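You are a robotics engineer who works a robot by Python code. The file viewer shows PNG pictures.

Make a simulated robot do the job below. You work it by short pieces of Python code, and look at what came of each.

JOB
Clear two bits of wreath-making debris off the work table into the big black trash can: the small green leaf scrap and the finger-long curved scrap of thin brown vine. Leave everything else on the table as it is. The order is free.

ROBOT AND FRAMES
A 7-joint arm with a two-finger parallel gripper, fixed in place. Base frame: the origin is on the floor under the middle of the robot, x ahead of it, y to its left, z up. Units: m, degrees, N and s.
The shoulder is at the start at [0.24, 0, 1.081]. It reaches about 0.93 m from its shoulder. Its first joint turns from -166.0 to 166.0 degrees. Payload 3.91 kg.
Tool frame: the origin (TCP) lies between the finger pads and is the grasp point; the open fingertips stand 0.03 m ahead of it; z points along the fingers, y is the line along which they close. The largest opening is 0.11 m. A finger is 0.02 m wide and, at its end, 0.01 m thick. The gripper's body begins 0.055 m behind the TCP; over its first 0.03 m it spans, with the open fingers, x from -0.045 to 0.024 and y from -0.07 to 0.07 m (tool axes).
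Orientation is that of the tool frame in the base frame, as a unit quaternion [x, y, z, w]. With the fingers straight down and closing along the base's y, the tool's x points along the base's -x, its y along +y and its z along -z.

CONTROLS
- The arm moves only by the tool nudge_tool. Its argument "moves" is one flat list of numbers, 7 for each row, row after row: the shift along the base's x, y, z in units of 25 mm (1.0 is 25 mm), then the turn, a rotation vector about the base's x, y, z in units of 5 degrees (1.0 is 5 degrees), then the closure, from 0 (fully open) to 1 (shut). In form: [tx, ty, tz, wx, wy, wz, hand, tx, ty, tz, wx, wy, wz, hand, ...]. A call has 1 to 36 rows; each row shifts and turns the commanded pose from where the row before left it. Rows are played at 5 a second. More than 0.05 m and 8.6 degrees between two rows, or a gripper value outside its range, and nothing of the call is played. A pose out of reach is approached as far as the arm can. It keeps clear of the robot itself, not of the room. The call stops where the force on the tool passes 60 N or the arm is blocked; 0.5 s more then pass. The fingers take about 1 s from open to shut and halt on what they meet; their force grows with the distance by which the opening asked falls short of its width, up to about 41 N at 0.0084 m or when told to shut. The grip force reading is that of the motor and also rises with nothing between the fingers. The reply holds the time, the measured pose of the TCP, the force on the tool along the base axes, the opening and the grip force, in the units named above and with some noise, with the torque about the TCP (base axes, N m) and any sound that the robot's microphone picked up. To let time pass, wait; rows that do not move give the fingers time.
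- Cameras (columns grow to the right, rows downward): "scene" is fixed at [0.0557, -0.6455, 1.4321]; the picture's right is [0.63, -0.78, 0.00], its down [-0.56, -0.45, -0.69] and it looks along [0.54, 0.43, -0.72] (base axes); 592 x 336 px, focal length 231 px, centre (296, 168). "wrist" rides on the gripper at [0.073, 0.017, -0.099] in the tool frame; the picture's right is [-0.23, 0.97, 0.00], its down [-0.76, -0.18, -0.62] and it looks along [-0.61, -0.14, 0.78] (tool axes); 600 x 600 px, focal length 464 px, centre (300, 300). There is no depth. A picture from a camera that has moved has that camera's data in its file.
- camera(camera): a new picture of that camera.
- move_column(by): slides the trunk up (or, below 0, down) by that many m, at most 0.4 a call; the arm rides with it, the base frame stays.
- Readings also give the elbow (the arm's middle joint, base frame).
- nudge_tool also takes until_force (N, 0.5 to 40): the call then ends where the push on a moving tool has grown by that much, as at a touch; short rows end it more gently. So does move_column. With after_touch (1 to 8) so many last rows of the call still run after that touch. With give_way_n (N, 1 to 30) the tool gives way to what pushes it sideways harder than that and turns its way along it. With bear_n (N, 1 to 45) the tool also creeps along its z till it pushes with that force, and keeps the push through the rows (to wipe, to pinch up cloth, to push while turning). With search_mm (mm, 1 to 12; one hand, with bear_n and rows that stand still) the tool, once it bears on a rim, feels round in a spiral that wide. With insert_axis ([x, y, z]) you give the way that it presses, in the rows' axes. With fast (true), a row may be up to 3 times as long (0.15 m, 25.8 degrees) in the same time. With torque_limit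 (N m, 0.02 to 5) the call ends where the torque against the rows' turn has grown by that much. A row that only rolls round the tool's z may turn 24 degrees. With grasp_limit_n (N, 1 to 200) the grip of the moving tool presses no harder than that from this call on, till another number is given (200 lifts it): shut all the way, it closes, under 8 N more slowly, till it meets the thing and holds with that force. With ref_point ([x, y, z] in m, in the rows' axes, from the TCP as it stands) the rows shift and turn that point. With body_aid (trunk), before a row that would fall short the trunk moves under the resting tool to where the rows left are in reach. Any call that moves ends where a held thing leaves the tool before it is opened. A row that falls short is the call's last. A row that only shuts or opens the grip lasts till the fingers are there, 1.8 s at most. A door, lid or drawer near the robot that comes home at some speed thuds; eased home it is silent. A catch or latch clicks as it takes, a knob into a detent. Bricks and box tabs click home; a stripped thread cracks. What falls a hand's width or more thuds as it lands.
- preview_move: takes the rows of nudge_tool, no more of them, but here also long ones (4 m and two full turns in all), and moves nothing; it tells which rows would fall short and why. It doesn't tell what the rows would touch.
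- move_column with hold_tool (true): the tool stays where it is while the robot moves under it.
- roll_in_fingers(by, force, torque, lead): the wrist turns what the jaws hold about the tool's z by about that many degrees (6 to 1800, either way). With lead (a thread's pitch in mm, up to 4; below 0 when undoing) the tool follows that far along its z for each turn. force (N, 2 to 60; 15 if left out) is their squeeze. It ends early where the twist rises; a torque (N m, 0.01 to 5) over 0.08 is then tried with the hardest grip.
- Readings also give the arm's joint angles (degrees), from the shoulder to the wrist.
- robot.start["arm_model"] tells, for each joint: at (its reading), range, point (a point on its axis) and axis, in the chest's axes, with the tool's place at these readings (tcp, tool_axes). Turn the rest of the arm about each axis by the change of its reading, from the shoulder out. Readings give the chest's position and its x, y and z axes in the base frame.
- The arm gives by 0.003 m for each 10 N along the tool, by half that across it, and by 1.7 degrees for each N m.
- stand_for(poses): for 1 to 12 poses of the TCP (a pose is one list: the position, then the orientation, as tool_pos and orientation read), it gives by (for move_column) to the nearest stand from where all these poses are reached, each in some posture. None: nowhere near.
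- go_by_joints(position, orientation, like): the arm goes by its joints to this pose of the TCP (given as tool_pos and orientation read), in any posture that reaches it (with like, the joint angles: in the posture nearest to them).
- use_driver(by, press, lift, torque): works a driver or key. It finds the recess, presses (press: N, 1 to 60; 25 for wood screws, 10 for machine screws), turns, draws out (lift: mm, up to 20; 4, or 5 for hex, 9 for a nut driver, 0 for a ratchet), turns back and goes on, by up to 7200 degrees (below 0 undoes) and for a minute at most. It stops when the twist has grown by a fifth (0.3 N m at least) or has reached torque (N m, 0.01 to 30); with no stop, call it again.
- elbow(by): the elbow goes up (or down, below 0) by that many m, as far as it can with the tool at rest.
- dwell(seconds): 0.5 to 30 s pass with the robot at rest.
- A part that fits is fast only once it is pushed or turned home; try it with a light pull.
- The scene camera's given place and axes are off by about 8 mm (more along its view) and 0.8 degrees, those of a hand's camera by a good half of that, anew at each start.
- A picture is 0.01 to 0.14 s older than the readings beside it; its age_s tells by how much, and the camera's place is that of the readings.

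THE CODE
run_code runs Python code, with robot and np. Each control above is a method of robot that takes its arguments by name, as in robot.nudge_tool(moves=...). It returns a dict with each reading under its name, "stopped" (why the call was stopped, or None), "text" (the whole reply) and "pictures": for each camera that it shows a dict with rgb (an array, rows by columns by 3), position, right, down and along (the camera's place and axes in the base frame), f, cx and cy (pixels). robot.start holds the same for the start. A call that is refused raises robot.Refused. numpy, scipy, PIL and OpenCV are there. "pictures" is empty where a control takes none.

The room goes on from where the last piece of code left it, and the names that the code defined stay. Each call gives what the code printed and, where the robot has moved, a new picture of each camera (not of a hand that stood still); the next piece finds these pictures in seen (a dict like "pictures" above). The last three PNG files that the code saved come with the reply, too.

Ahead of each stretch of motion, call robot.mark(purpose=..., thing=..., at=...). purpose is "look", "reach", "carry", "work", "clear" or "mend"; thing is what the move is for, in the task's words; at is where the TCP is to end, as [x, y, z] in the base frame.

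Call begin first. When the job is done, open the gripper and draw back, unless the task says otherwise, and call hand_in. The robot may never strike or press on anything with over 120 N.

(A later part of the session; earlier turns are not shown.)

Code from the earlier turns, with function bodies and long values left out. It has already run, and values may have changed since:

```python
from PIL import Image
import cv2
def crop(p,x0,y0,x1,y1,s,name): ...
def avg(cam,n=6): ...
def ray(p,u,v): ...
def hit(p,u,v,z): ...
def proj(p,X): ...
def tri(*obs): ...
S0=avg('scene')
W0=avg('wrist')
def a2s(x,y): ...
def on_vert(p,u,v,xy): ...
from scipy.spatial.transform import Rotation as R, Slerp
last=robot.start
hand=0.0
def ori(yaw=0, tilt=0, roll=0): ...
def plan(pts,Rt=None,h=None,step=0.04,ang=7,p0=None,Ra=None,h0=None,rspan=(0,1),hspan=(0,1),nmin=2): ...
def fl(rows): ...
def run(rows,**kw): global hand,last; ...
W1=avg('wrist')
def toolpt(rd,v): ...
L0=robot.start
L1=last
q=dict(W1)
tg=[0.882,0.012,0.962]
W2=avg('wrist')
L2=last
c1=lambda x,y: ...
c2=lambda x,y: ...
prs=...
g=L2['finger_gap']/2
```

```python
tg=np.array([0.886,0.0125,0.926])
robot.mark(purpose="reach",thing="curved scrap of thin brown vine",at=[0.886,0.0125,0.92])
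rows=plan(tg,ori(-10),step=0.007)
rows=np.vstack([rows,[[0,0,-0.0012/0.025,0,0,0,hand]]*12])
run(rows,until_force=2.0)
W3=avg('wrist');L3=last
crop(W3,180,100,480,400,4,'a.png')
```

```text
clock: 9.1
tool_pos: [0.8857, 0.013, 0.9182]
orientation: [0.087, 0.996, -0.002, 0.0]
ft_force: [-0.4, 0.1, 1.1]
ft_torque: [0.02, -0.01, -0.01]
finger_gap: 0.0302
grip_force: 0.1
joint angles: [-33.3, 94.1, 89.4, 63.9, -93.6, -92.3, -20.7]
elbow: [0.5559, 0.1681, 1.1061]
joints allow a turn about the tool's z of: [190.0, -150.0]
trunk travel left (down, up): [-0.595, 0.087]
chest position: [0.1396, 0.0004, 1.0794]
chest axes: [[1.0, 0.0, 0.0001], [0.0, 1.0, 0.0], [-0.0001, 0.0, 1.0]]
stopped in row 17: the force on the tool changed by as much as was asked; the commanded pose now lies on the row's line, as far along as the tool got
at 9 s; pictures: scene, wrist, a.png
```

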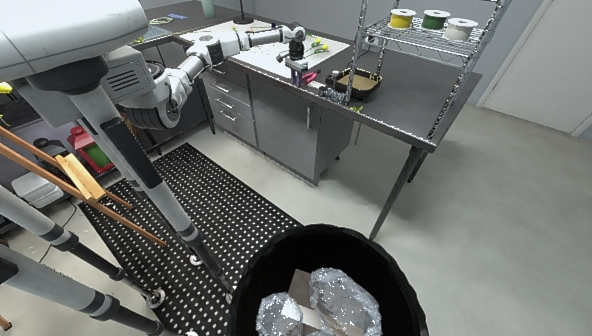

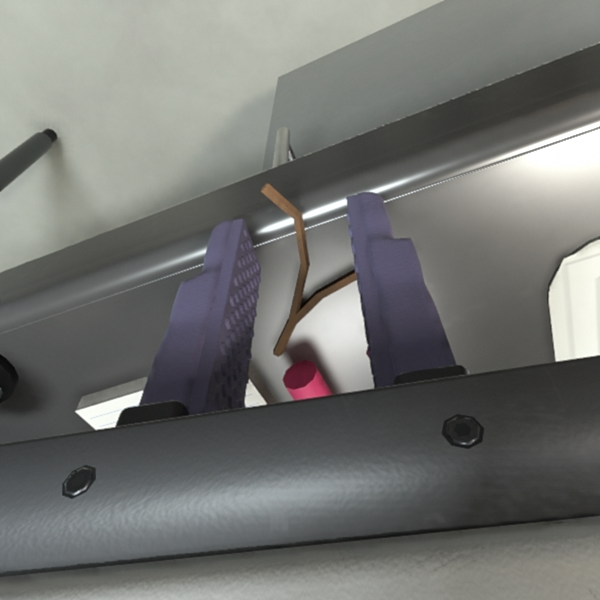

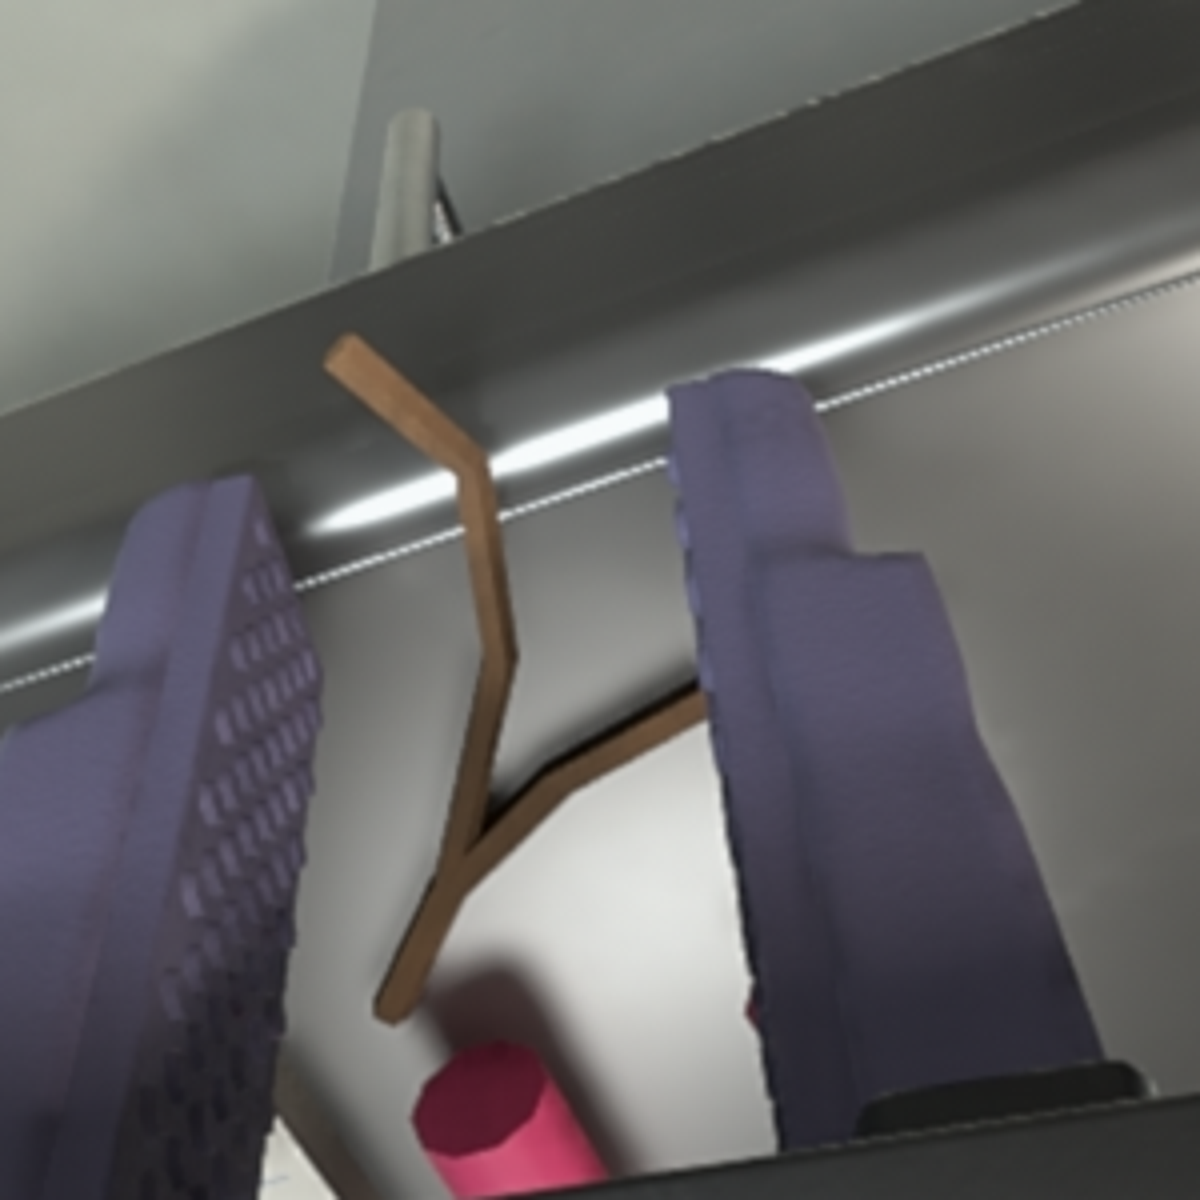

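```python
run([[0,0,0,0,0,0,1.0]],grasp_limit_n=15)
W4=avg('wrist',3)
crop(W4,180,100,480,400,3,'a.png')
can=[0.27,-0.57,0.86]
rows=plan([[0.875,0.008,0.96],[0.78,-0.08,1.0],[0.52,-0.40,0.98]],ori(-45),step=0.045)
print(len(rows),robot.preview_move(moves=fl(rows))['text'])
```

```text
clock: 12.0
tool_pos: [0.8854, 0.0127, 0.9185]
orientation: [0.087, 0.996, -0.003, 0.001]
ft_force: [-0.2, 0.7, 0.2]
mean force: [-0.04, 0.11, -0.04]
ft_torque: [0.0, 0.03, 0.02]
finger_gap: 0.0028
grip_force: 17.6
joint angles: [-33.6, 94.0, 89.2, 64.3, -93.5, -92.1, -20.8]
elbow: [0.557, 0.1702, 1.1064]
joints allow a turn about the tool's z of: [190.0, -150.0]
trunk travel left (down, up): [-0.595, 0.087]
chest position: [0.1396, 0.0004, 1.0794]
chest axes: [[1.0, 0.0, 0.0], [0.0, 1.0, 0.0], [0.0, 0.0, 1.0]]
18 every row is in reach
at 12 s; pictures: scene, wrist, a.png
```

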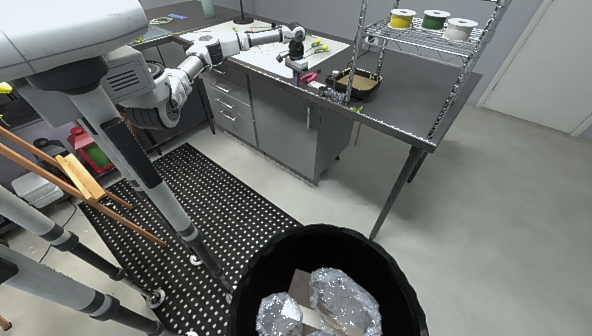

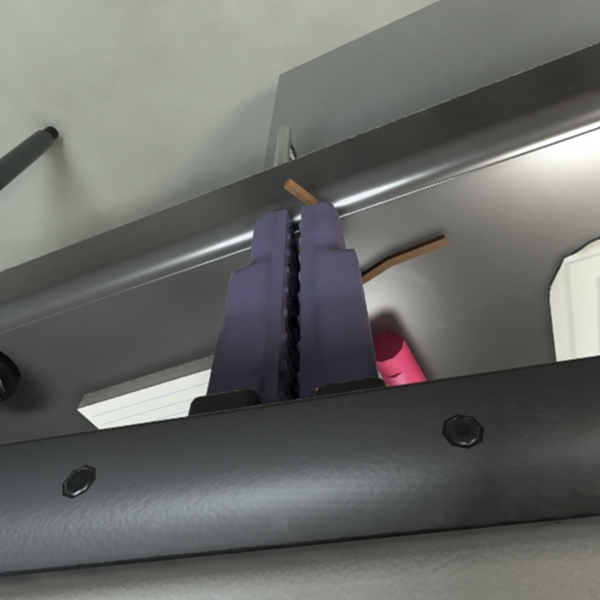

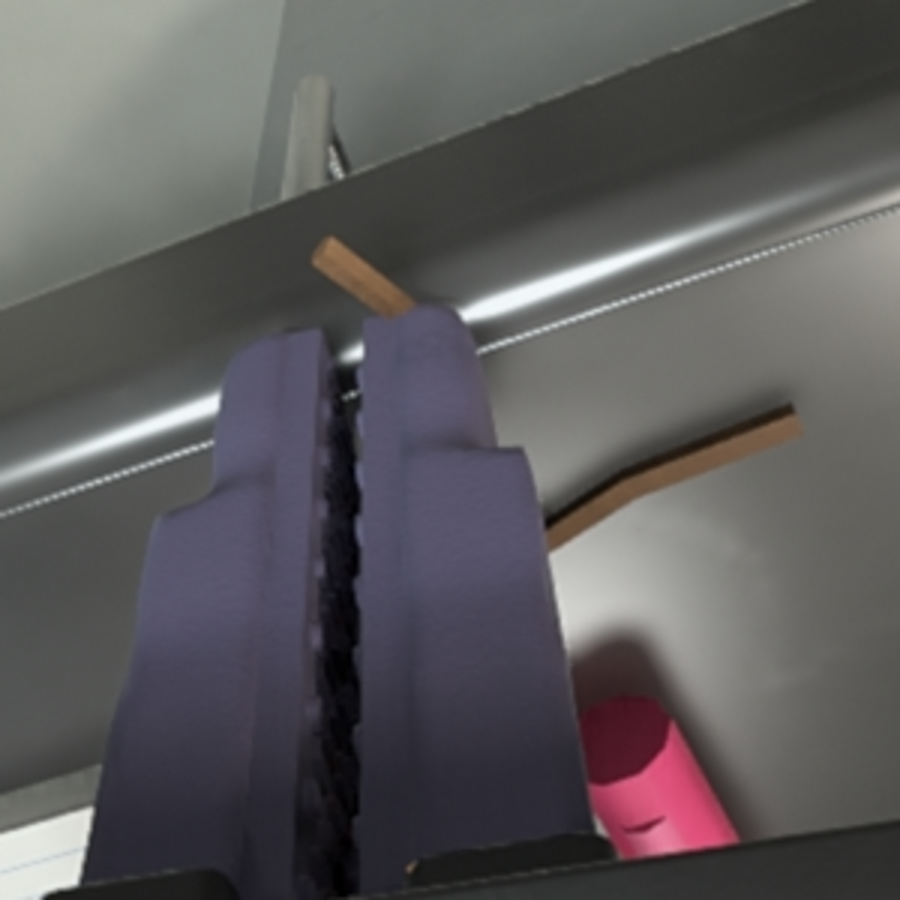

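```python
tg=[0.8835,0.012,0.96]
robot.mark(purpose="carry",thing="curved scrap of thin brown vine",at=tg)
run(plan(tg,step=0.015))
W5=avg('wrist',3)
crop(W5,180,100,480,400,3,'a.png')
```

```text
clock: 13.6
tool_pos: [0.8844, 0.0145, 0.9605]
orientation: [0.087, 0.996, -0.003, 0.001]
ft_force: [-0.1, -0.5, 0.6]
ft_torque: [0.01, -0.02, -0.02]
finger_gap: 0.0028
grip_force: 18.1
joint angles: [-33.2, 96.6, 86.4, 63.3, -94.6, -95.8, -20.6]
elbow: [0.5592, 0.1664, 1.1227]
joints allow a turn about the tool's z of: [190.0, -150.0]
trunk travel left (down, up): [-0.595, 0.087]
chest position: [0.1396, 0.0004, 1.0794]
chest axes: [[1.0, 0.0, 0.0], [0.0, 1.0, 0.0], [0.0, 0.0, 1.0]]
at 14 s; pictures: scene, wrist, a.png
```

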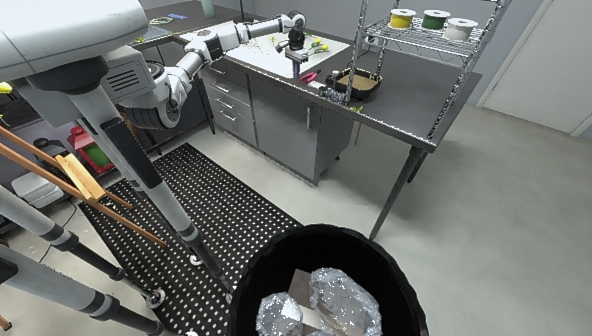

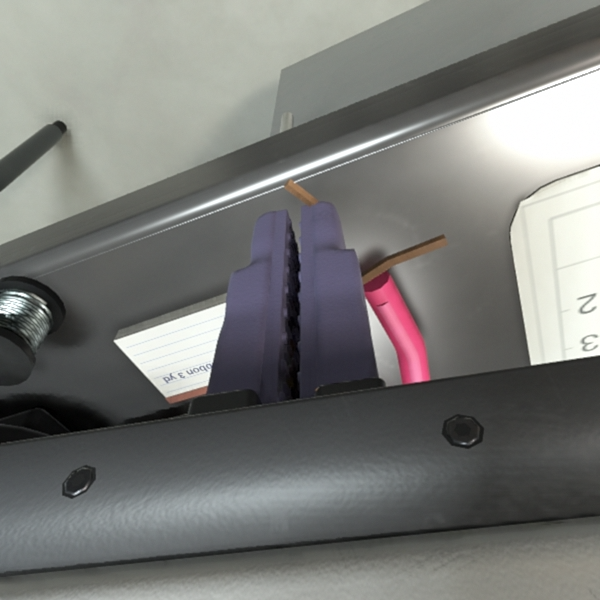

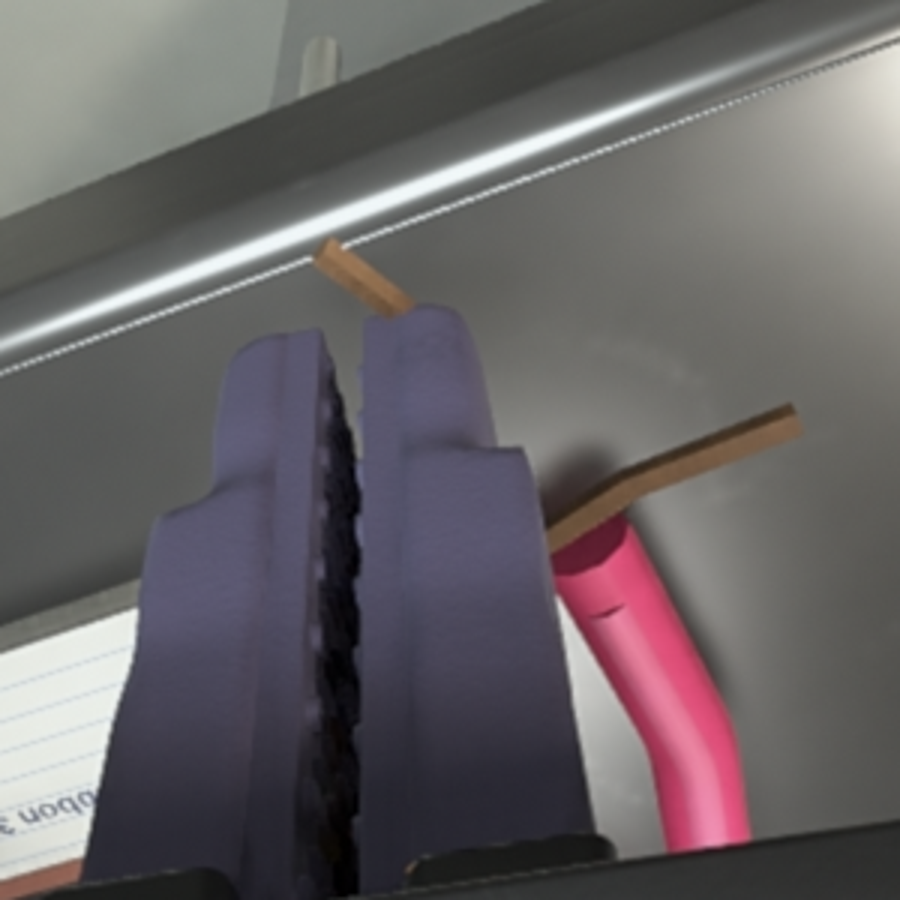

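```python
tg=[0.30,-0.55,0.92]
rows=plan([[0.80,-0.075,1.0],[0.55,-0.37,0.99],tg],ori(-55),step=0.045)
pv=robot.preview_move(moves=fl(rows))['text'];print(len(rows),pv)
if 'every row is in reach' in pv:
    robot.mark(purpose="carry",thing="curved scrap of thin brown vine",at=tg)
    run(rows)
    W6=avg('wrist',3);S6=avg('scene',3)
    q=dict(W6);q['rgb']=255*(W6['rgb']/255)**0.6
    crop(q,0,0,600,600,1.8,'a.png')
```

```text
22 every row is in reach
clock: 18.4
tool_pos: [0.2998, -0.5511, 0.9192]
orientation: [0.462, 0.887, 0.001, 0.001]
ft_force: [-0.2, -0.7, 0.4]
ft_torque: [0.03, -0.02, -0.02]
finger_gap: 0.0028
grip_force: 18.7
joint angles: [38.4, 99.0, 92.6, 90.9, -98.8, -87.5, -73.8]
elbow: [0.4961, -0.2474, 1.1339]
joints allow a turn about the tool's z of: [240.0, -100.0]
trunk travel left (down, up): [-0.595, 0.087]
chest position: [0.1396, 0.0005, 1.0797]
chest axes: [[1.0, -0.0001, -0.0001], [0.0001, 1.0, -0.0001], [0.0001, 0.0001, 1.0]]
at 18 s; pictures: scene, wrist, a.png
```

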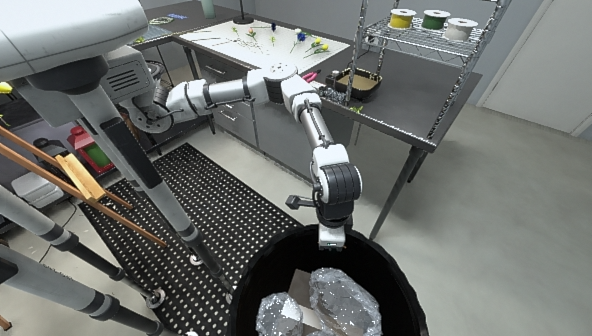

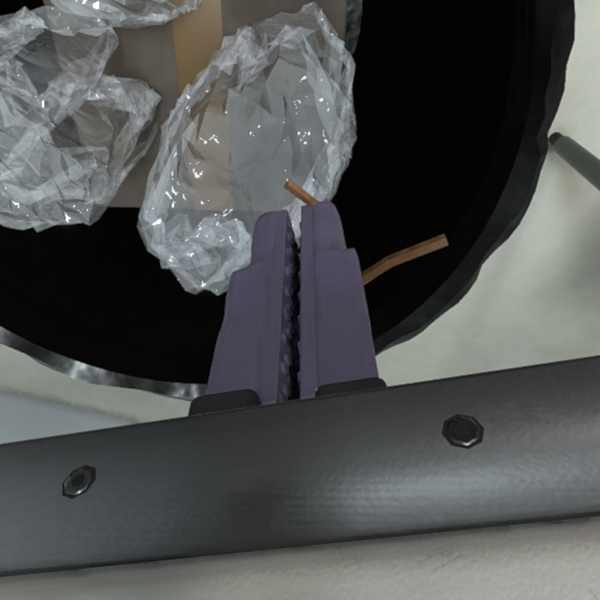

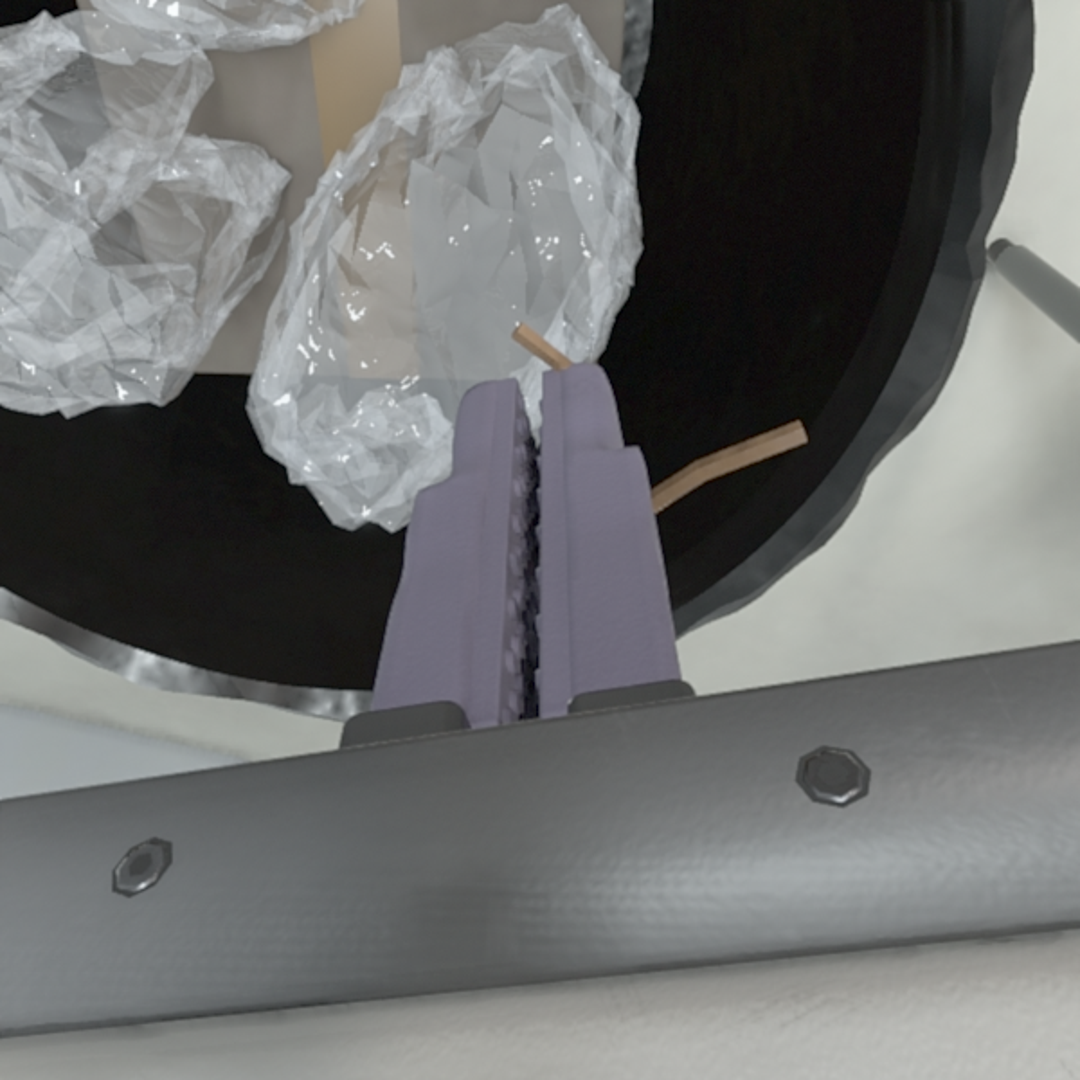

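```python
from scipy.optimize import least_squares
sp=[(x/2.4,y/2.4) for x,y in [(548,790),(560,705),(600,620),(660,565),(760,537),(850,555),(930,607),(990,690),(1025,790)]]
wp=[(x/1.8,y/1.8) for x,y in [(5,620),(130,680),(340,718),(700,625),(830,540),(935,400),(990,240),(1033,50)]]
def res(v): return [np.linalg.norm(hit(p,*uv,v[2])[:2]-v[:2])-v[3] for p,l in((S0,sp),(W6,wp)) for uv in l]
s=least_squares(res,[0.23,-0.6,0.7,0.27]);print(s.x,np.array(res(s.x)))
crop(S0,240,250,400,336,7,'a.png')
for z in (0.35,0.4,0.45,0.5,0.55,0.6):
    print(z,'S',[hit(S0,*uv,z)[:2] for uv in[(310,274),(330,267),(378,305),(296,269)]],'W',[hit(W6,*uv,z)[:2] for uv in[(312,3),(355,70),(335,195),(210,293)]])
```

```text
[ 0.2252 -0.6119  0.7151  0.2603] [-0.0021 -0.0002  0.0036  0.004   0.001   0.0004  0.0025  0.0004  0.0011
 -0.0049  0.0024  0.0024 -0.0032  0.0036  0.0007 -0.0064 -0.0053]
0.35 S [array([ 0.3843, -0.4619]), array([ 0.4669, -0.5152]), array([ 0.4616, -0.7543]), array([ 0.3618, -0.399 ])] W [array([ 0.312 , -0.5388]), array([ 0.3935, -0.5867]), array([ 0.4433, -0.759 ]), array([ 0.3126, -1.0185])]
0.4 S [array([ 0.3691, -0.4704]), array([ 0.4479, -0.5212]), array([ 0.4428, -0.7493]), array([ 0.3477, -0.4104])] W [array([ 0.3089, -0.5344]), array([ 0.3843, -0.5787]), array([ 0.4303, -0.7381]), array([ 0.3095, -0.9782])]
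0.45 S [array([ 0.3539, -0.4789]), array([ 0.4289, -0.5272]), array([ 0.4241, -0.7443]), array([ 0.3335, -0.4218])] W [array([ 0.3057, -0.5301]), array([ 0.3751, -0.5708]), array([ 0.4174, -0.7173]), array([ 0.3063, -0.9379])]
0.5 S [array([ 0.3388, -0.4874]), array([ 0.4099, -0.5333]), array([ 0.4053, -0.7392]), array([ 0.3194, -0.4332])] W [array([ 0.3026, -0.5257]), array([ 0.3659, -0.5629]), array([ 0.4044, -0.6964]), array([ 0.3032, -0.8976])]
0.55 S [array([ 0.3236, -0.4959]), array([ 0.3909, -0.5393]), array([ 0.3865, -0.7342]), array([ 0.3053, -0.4446])] W [array([ 0.2995, -0.5214]), array([ 0.3567, -0.5549]), array([ 0.3915, -0.6756]), array([ 0.3   , -0.8573])]
0.6 S [array([ 0.3084, -0.5043]), array([ 0.3719, -0.5453]), array([ 0.3678, -0.7292]), array([ 0.2911, -0.456 ])] W [array([ 0.2964, -0.5171]), array([ 0.3474, -0.547 ]), array([ 0.3785, -0.6547]), array([ 0.2968, -0.817 ])]
at 18 s; pictures: a.png
```

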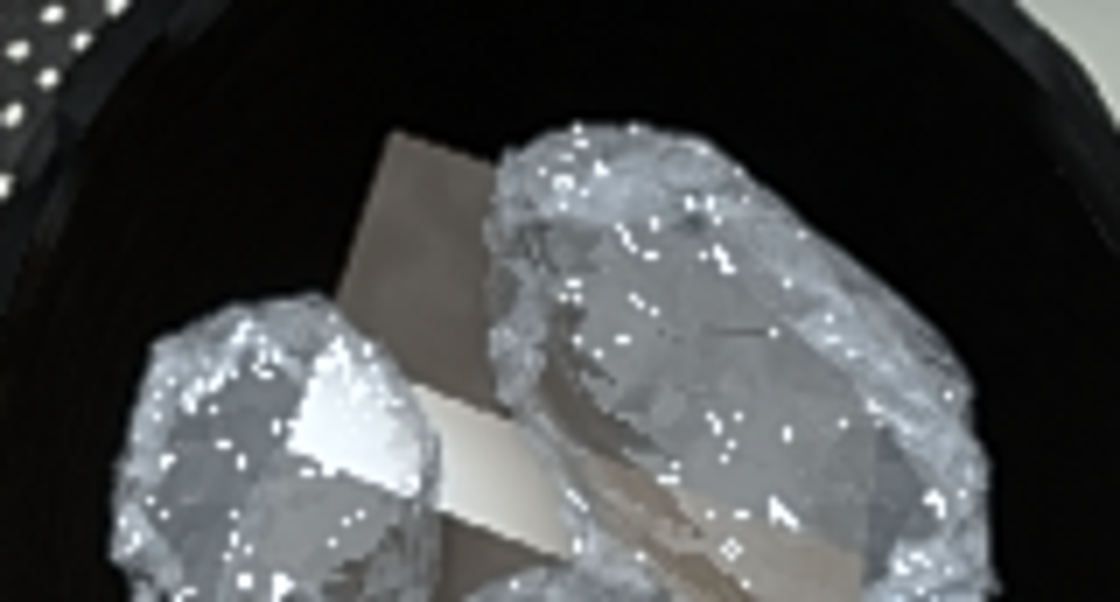

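```python
X,e=tri((S0,363,328.6),(W6,232,209));print(X,e)
print(tri((S0,311.5,272),(W6,312,3)))
zc=X[2]
# top-down mosaics
def ortho(p,z,x0,x1,y0,y1,res):
    xs=np.arange(x1,x0,-res);ys=np.arange(y1,y0,-res);XX,YY=np.meshgrid(xs,ys,indexing='ij')
    r=np.stack([XX,YY,np.full_like(XX,z)],-1)-p['position'];d=r@p['along']
    u=p['cx']+p['f']*(r@p['right'])/d-.5;v=p['cy']+p['f']*(r@p['down'])/d-.5
    return cv2.remap(np.asarray(p['rgb']).astype(np.uint8),u.astype('f4'),v.astype('f4'),cv2.INTER_CUBIC)
Image.fromarray(np.vstack([np.hstack([ortho(p,z,-0.05,0.5,-0.9,-0.33,0.001) for p in(S0,W6)]) for z in (zc,0.64)])).save('a.png')
```

```text
[ 0.291  -0.7246  0.5659] [0.0003, 0.0003]
(array([ 0.2945, -0.5135,  0.665 ]), [0.0029, 0.0029])
at 18 s; pictures: a.png
```

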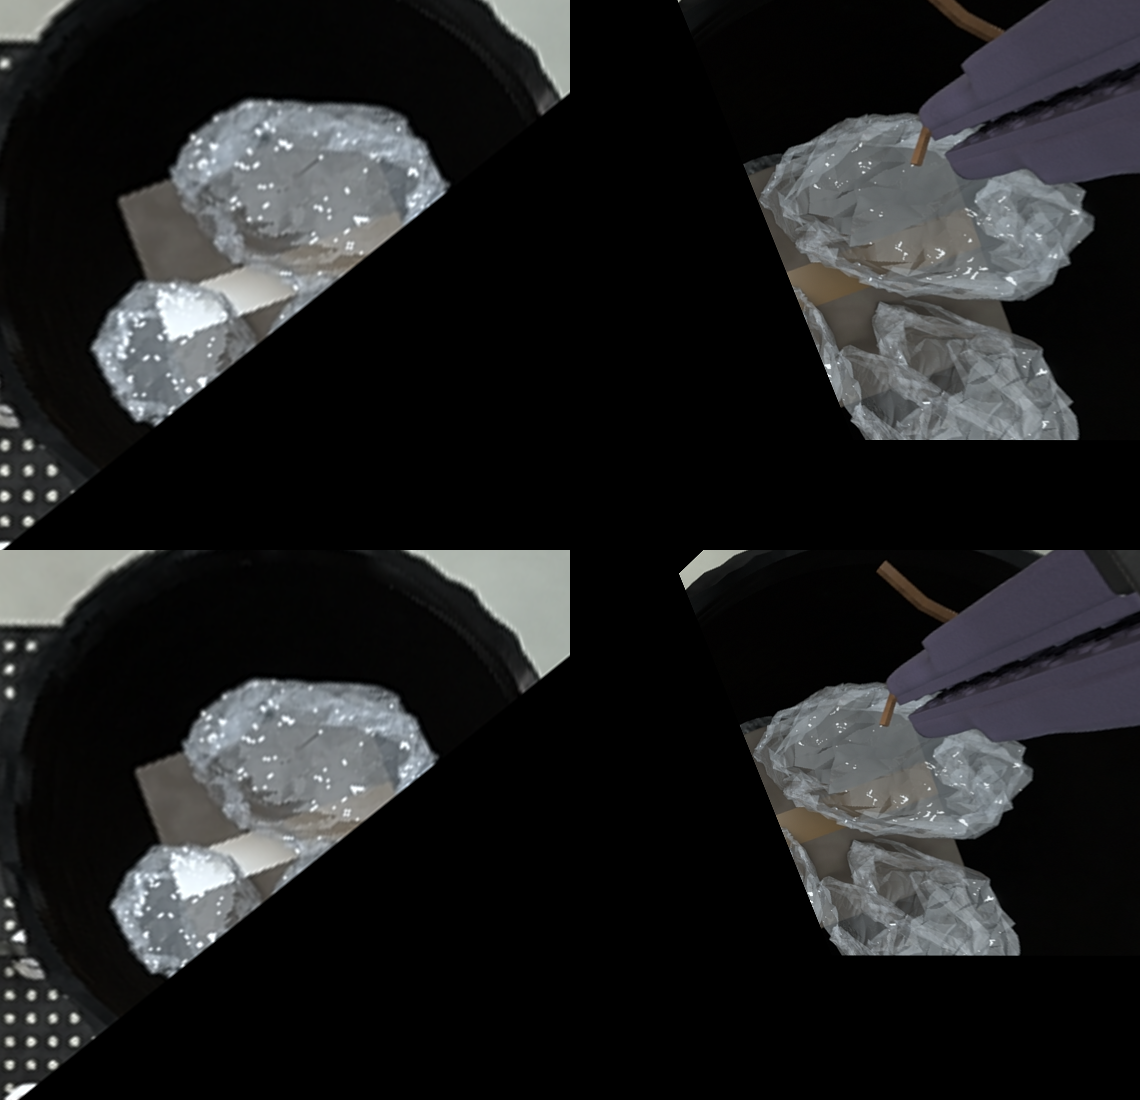

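```python
tg=[0.215,-0.565,0.71]
rows=plan([[0.24,-0.562,0.82],tg],ori(-60),step=0.04)
pv=robot.preview_move(moves=fl(rows))['text'];print(len(rows),pv)
if 'every row is in reach' in pv:
    robot.mark(purpose="carry",thing="curved scrap of thin brown vine",at=tg)
    run(rows)
    if not last['stopped']:
        robot.mark(purpose="clear",thing="curved scrap of thin brown vine",at=tg)
        run([[0,0,0,0,0,0,0.45]])
    W7=avg('wrist',3);S7=avg('scene',3)
    crop(W7,0,0,600,420,2,'a.png');crop(S7,240,230,400,336,7,'b.png')
```

```text
9 every row is in reach
clock: 20.8
tool_pos: [0.215, -0.5646, 0.7103]
orientation: [0.498, 0.867, -0.002, 0.0]
ft_force: [0.3, -0.1, -0.7]
ft_torque: [0.01, -0.03, 0.01]
finger_gap: 0.0028
grip_force: 17.9
joint angles: [51.2, 82.6, 106.0, 82.6, -84.3, -73.1, -75.9]
elbow: [0.4375, -0.2993, 1.0194]
joints allow a turn about the tool's z of: [240.0, -100.0]
trunk travel left (down, up): [-0.595, 0.087]
chest position: [0.1397, -0.0014, 1.0779]
chest axes: [[1.0, 0.0, 0.0], [0.0, 1.0, 0.0], [0.0, 0.0, 1.0]]
clock: 21.7
tool_pos: [0.2149, -0.5646, 0.7102]
orientation: [0.498, 0.867, -0.002, 0.0]
ft_force: [-0.4, 1.1, -0.1]
mean force: [-0.11, -0.09, 0.07]
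ft_torque: [0.0, -0.01, 0.03]
finger_gap: 0.0598
grip_force: 0.1
joint angles: [51.3, 82.5, 106.0, 82.5, -84.4, -73.1, -75.8]
elbow: [0.4375, -0.2993, 1.0194]
joints allow a turn about the tool's z of: [240.0, -100.0]
trunk travel left (down, up): [-0.595, 0.087]
chest position: [0.1397, -0.0014, 1.0779]
chest axes: [[1.0, 0.0, 0.0], [0.0, 1.0, 0.0], [0.0, 0.0, 1.0]]
at 22 s; pictures: scene, wrist, a.png, b.png
```

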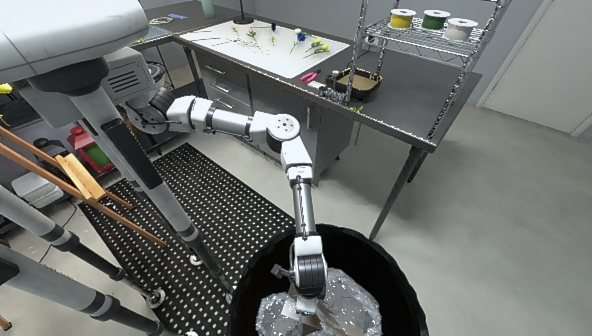

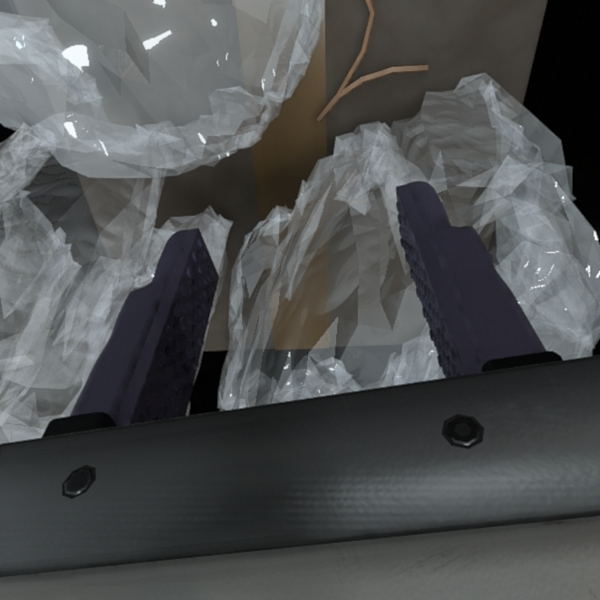

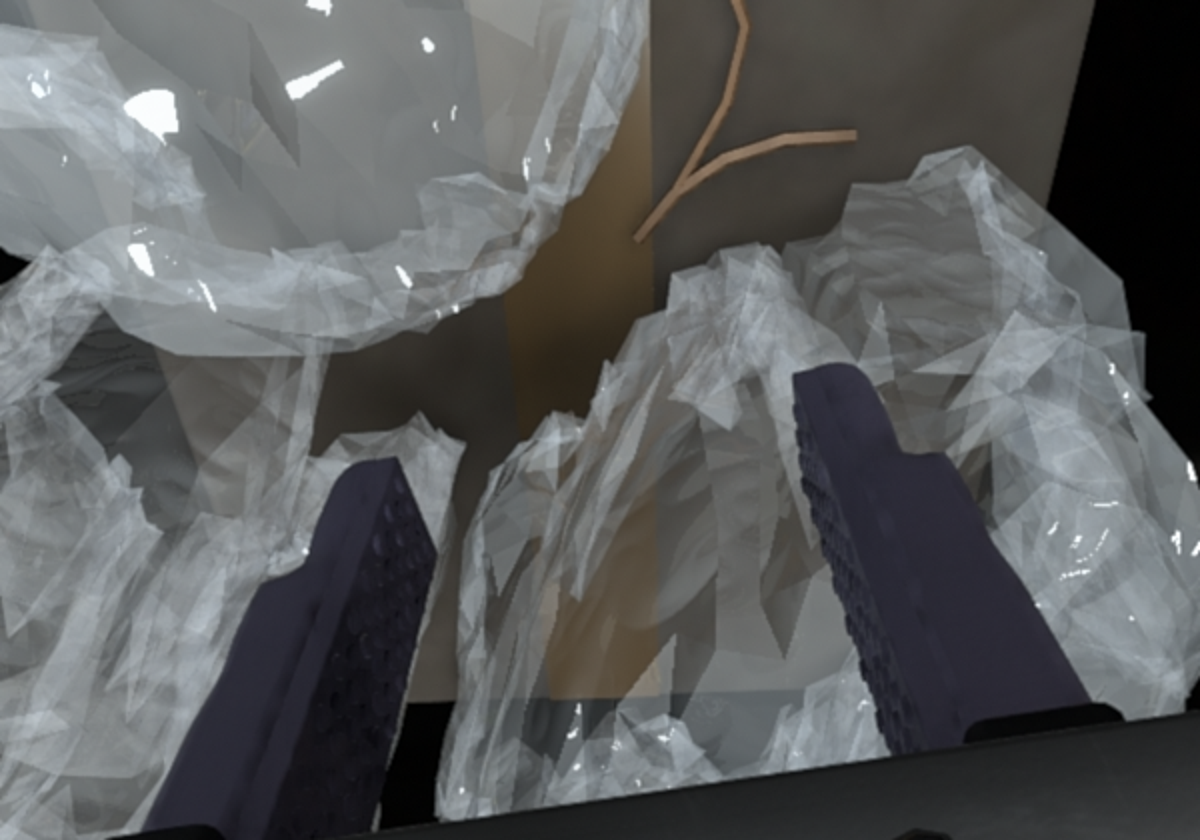

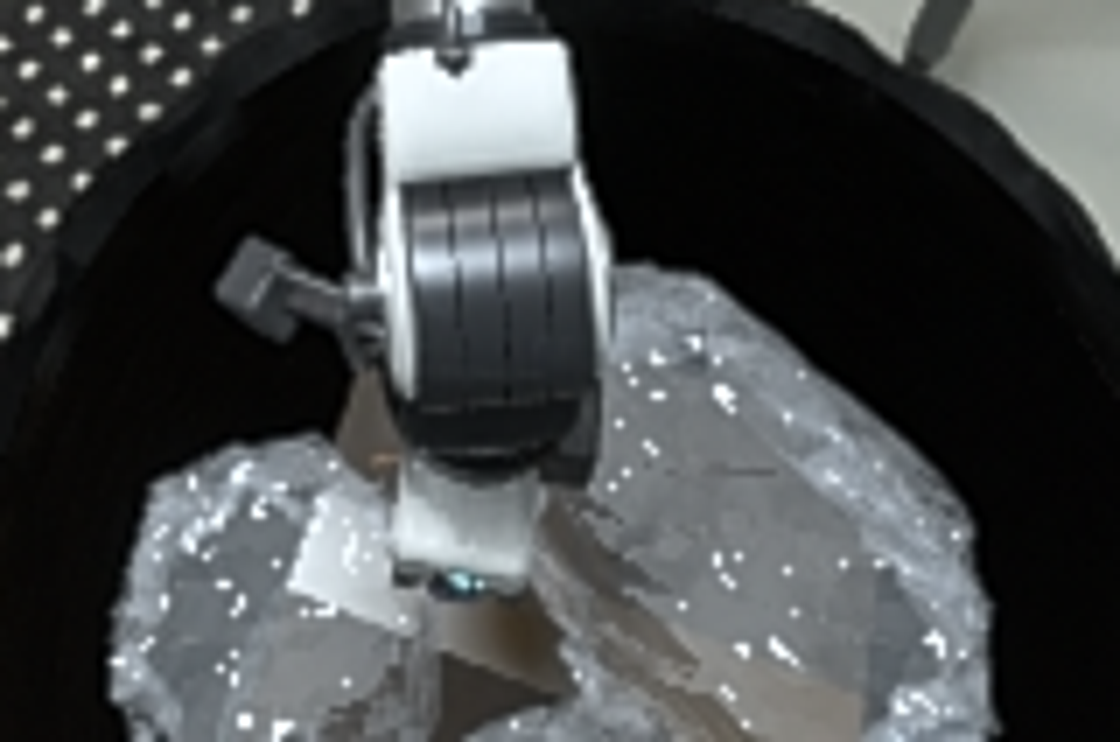

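```python
print('leaf',hit(W0,243,406,0.895),hit(W0,228,402,0.895),hit(W0,262,403,0.895),'post',hit(W1,33,322,0.888), hit(S0,*a2s(705,475),0.888))
tg=[0.805,-0.335,0.985]
rows=plan([[0.26,-0.555,0.83],[0.52,-0.46,0.99],tg],ori(0,25),0.3,step=0.047,rspan=(0.1,0.95))
pv=robot.preview_move(moves=fl(rows))['text'];print(len(rows),pv)
if 'every row is in reach' in pv:
    robot.mark(purpose="reach",thing="small green leaf scrap",at=tg)
    run(rows)
    W8=avg('wrist');S8=avg('scene');L8=last
    crop(W8,130,100,480,420,3.5,'a.png');crop(S8,270,0,450,150,7,'b.png')
```

```text
leaf [ 0.873  -0.3206  0.895 ] [ 0.8619 -0.3356  0.895 ] [ 0.8728 -0.297   0.895 ] post [ 0.8849 -0.2663  0.888 ] [ 0.8936 -0.2564  0.888 ]
21 every row is in reach
clock: 26.4
tool_pos: [0.8046, -0.3353, 0.9831]
orientation: [0.003, 0.976, 0.002, 0.216]
ft_force: [-0.4, 0.6, 0.4]
ft_torque: [0.02, 0.0, -0.01]
finger_gap: 0.0769
grip_force: 0.1
joint angles: [-6.0, 107.0, 96.4, 81.7, -83.3, -80.2, -76.9]
elbow: [0.5863, -0.0004, 1.1824]
joints allow a turn about the tool's z of: [240.0, -120.0]
trunk travel left (down, up): [-0.595, 0.087]
chest position: [0.141, -0.0009, 1.0803]
chest axes: [[1.0, 0.0001, 0.0001], [-0.0001, 1.0, 0.0], [-0.0001, 0.0, 1.0]]
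at 26 s; pictures: scene, wrist, a.png, b.png
```

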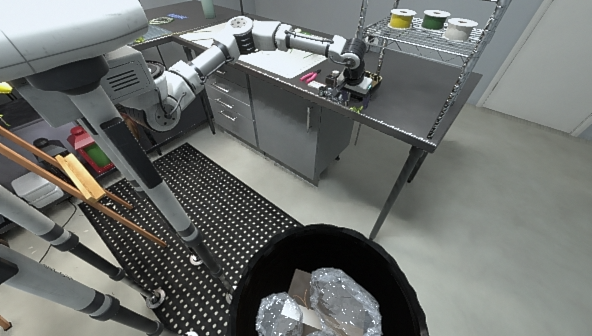

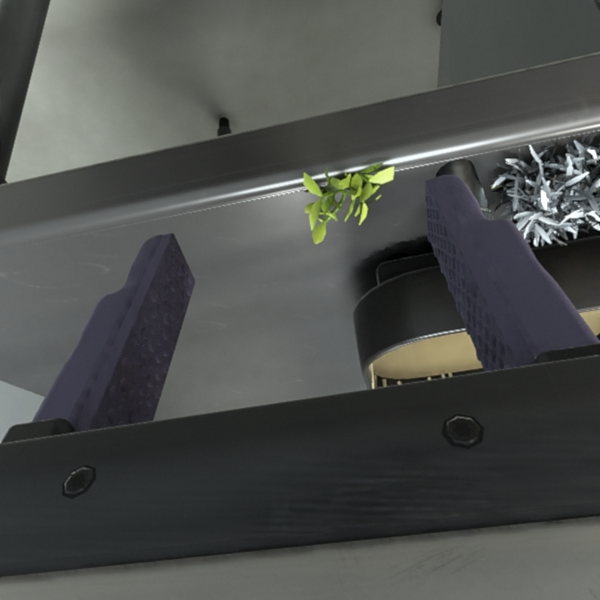

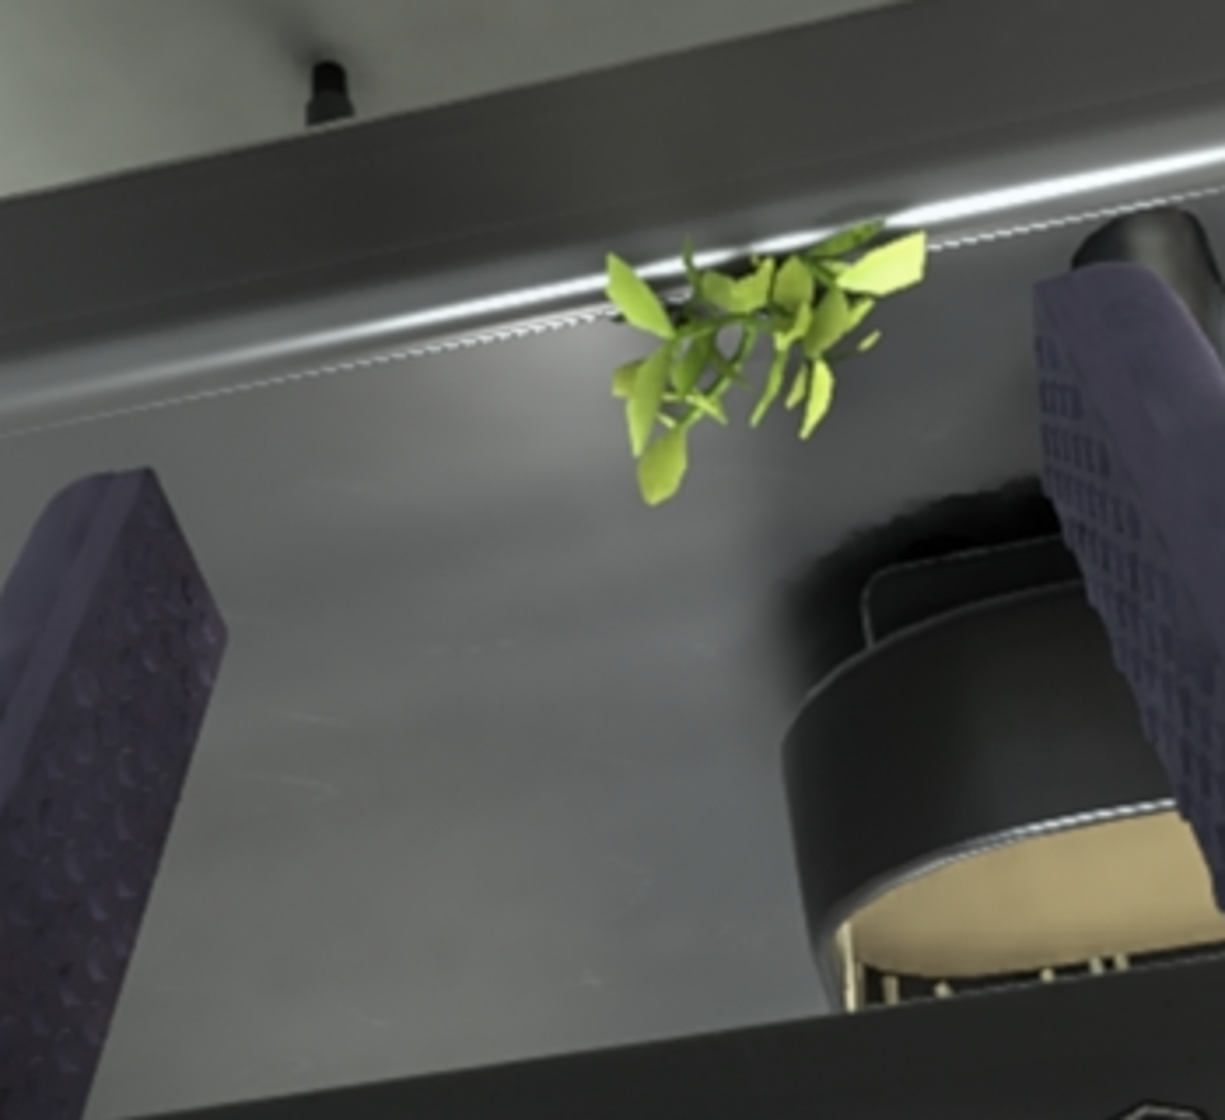

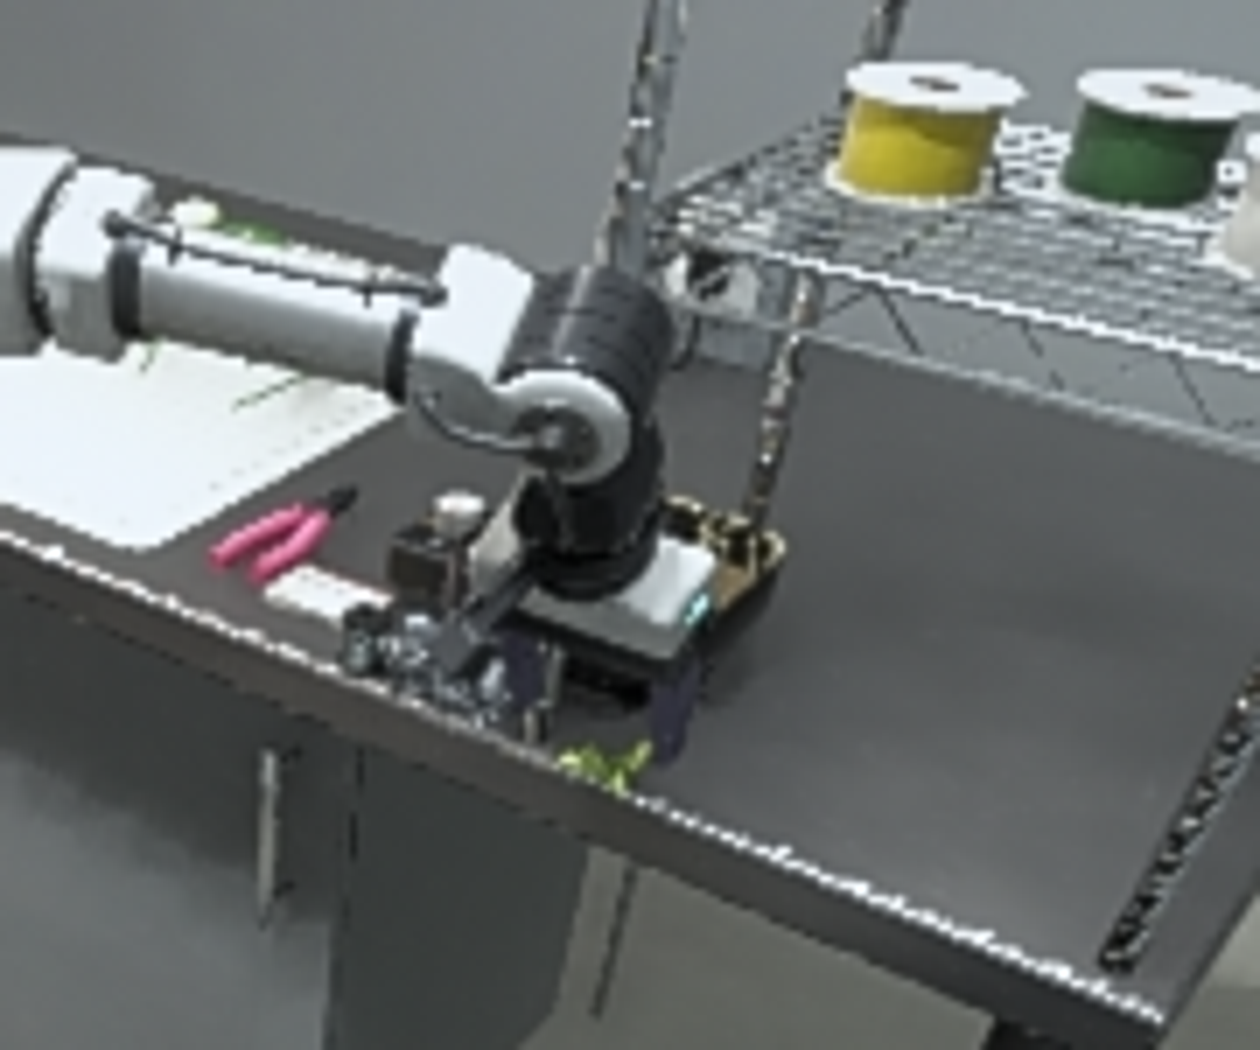

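```python
c8=lambda x,y:(130+x/3.5,100+y/3.5)
for z in (0.888,0.895,0.902):
    print(z)
    for n,p in dict(l=(610,255),r=(925,235),r2=(885,222),far=(655,503),far2=(803,438),l2=(612,385),mid=(750,330),postL=(1072,265),postF=(1150,210),edge=(500,340),pan=(870,580)).items(): print('  ',n,hit(W8,*c8(*p),z))
print(tri((W8,*c8(610,255)),(W0,227.5,401)),tri((W8,*c8(925,235)),(W0,262,402.5)))
print(tri((W8,*c8(610,255)),(S0,358.5,113.5)),tri((W8,*c8(925,235)),(S0,349.8,108.5)),tri((W8,*c8(655,503)),(S0,363,106)))
crop(W8,285,145,415,260,9,'a.png')
crop(W0,215,390,275,420,16,'b.png')
```

```text
0.888
   l [ 0.8666 -0.3372  0.888 ]
   r [ 0.8766 -0.2945  0.888 ]
   r2 [ 0.8722 -0.2998  0.888 ]
   far [ 0.9283 -0.342   0.888 ]
   far2 [ 0.9184 -0.3156  0.888 ]
   l2 [ 0.8944 -0.3426  0.888 ]
   mid [ 0.8886 -0.3206  0.888 ]
   postL [ 0.8897 -0.2738  0.888 ]
   postF [ 0.8816 -0.2636  0.888 ]
   edge [ 0.8788 -0.356   0.888 ]
   pan [ 0.9686 -0.3076  0.888 ]
0.895
   l [ 0.8588 -0.3364  0.895 ]
   r [ 0.8684 -0.2956  0.895 ]
   r2 [ 0.8642 -0.3007  0.895 ]
   far [ 0.9178 -0.3409  0.895 ]
   far2 [ 0.9083 -0.3157  0.895 ]
   l2 [ 0.8854 -0.3415  0.895 ]
   mid [ 0.8799 -0.3205  0.895 ]
   postL [ 0.8809 -0.2759  0.895 ]
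   postF [ 0.8732 -0.2661  0.895 ]
   edge [ 0.8705 -0.3543  0.895 ]
   pan [ 0.9562 -0.3081  0.895 ]
0.902
   l [ 0.8511 -0.3355  0.902 ]
   r [ 0.8602 -0.2967  0.902 ]
   r2 [ 0.8562 -0.3016  0.902 ]
   far [ 0.9073 -0.3399  0.902 ]
   far2 [ 0.8982 -0.3159  0.902 ]
   l2 [ 0.8764 -0.3404  0.902 ]
   mid [ 0.8712 -0.3204  0.902 ]
   postL [ 0.8722 -0.2779  0.902 ]
   postF [ 0.8648 -0.2686  0.902 ]
   edge [ 0.8622 -0.3527  0.902 ]
   pan [ 0.9439 -0.3086  0.902 ]
(array([ 0.8619, -0.3366,  0.8928]), [0.0004, 0.0004]) (array([ 0.8682, -0.2958,  0.8967]), [0.0011, 0.0011])
(array([ 0.8497, -0.3352,  0.9025]), [0.0006, 0.0006]) (array([ 0.84  , -0.2986,  0.9172]), [0.0018, 0.0018]) (array([ 0.8744, -0.3366,  0.9247]), [0.0008, 0.0008])
at 26 s; pictures: a.png, b.png
```

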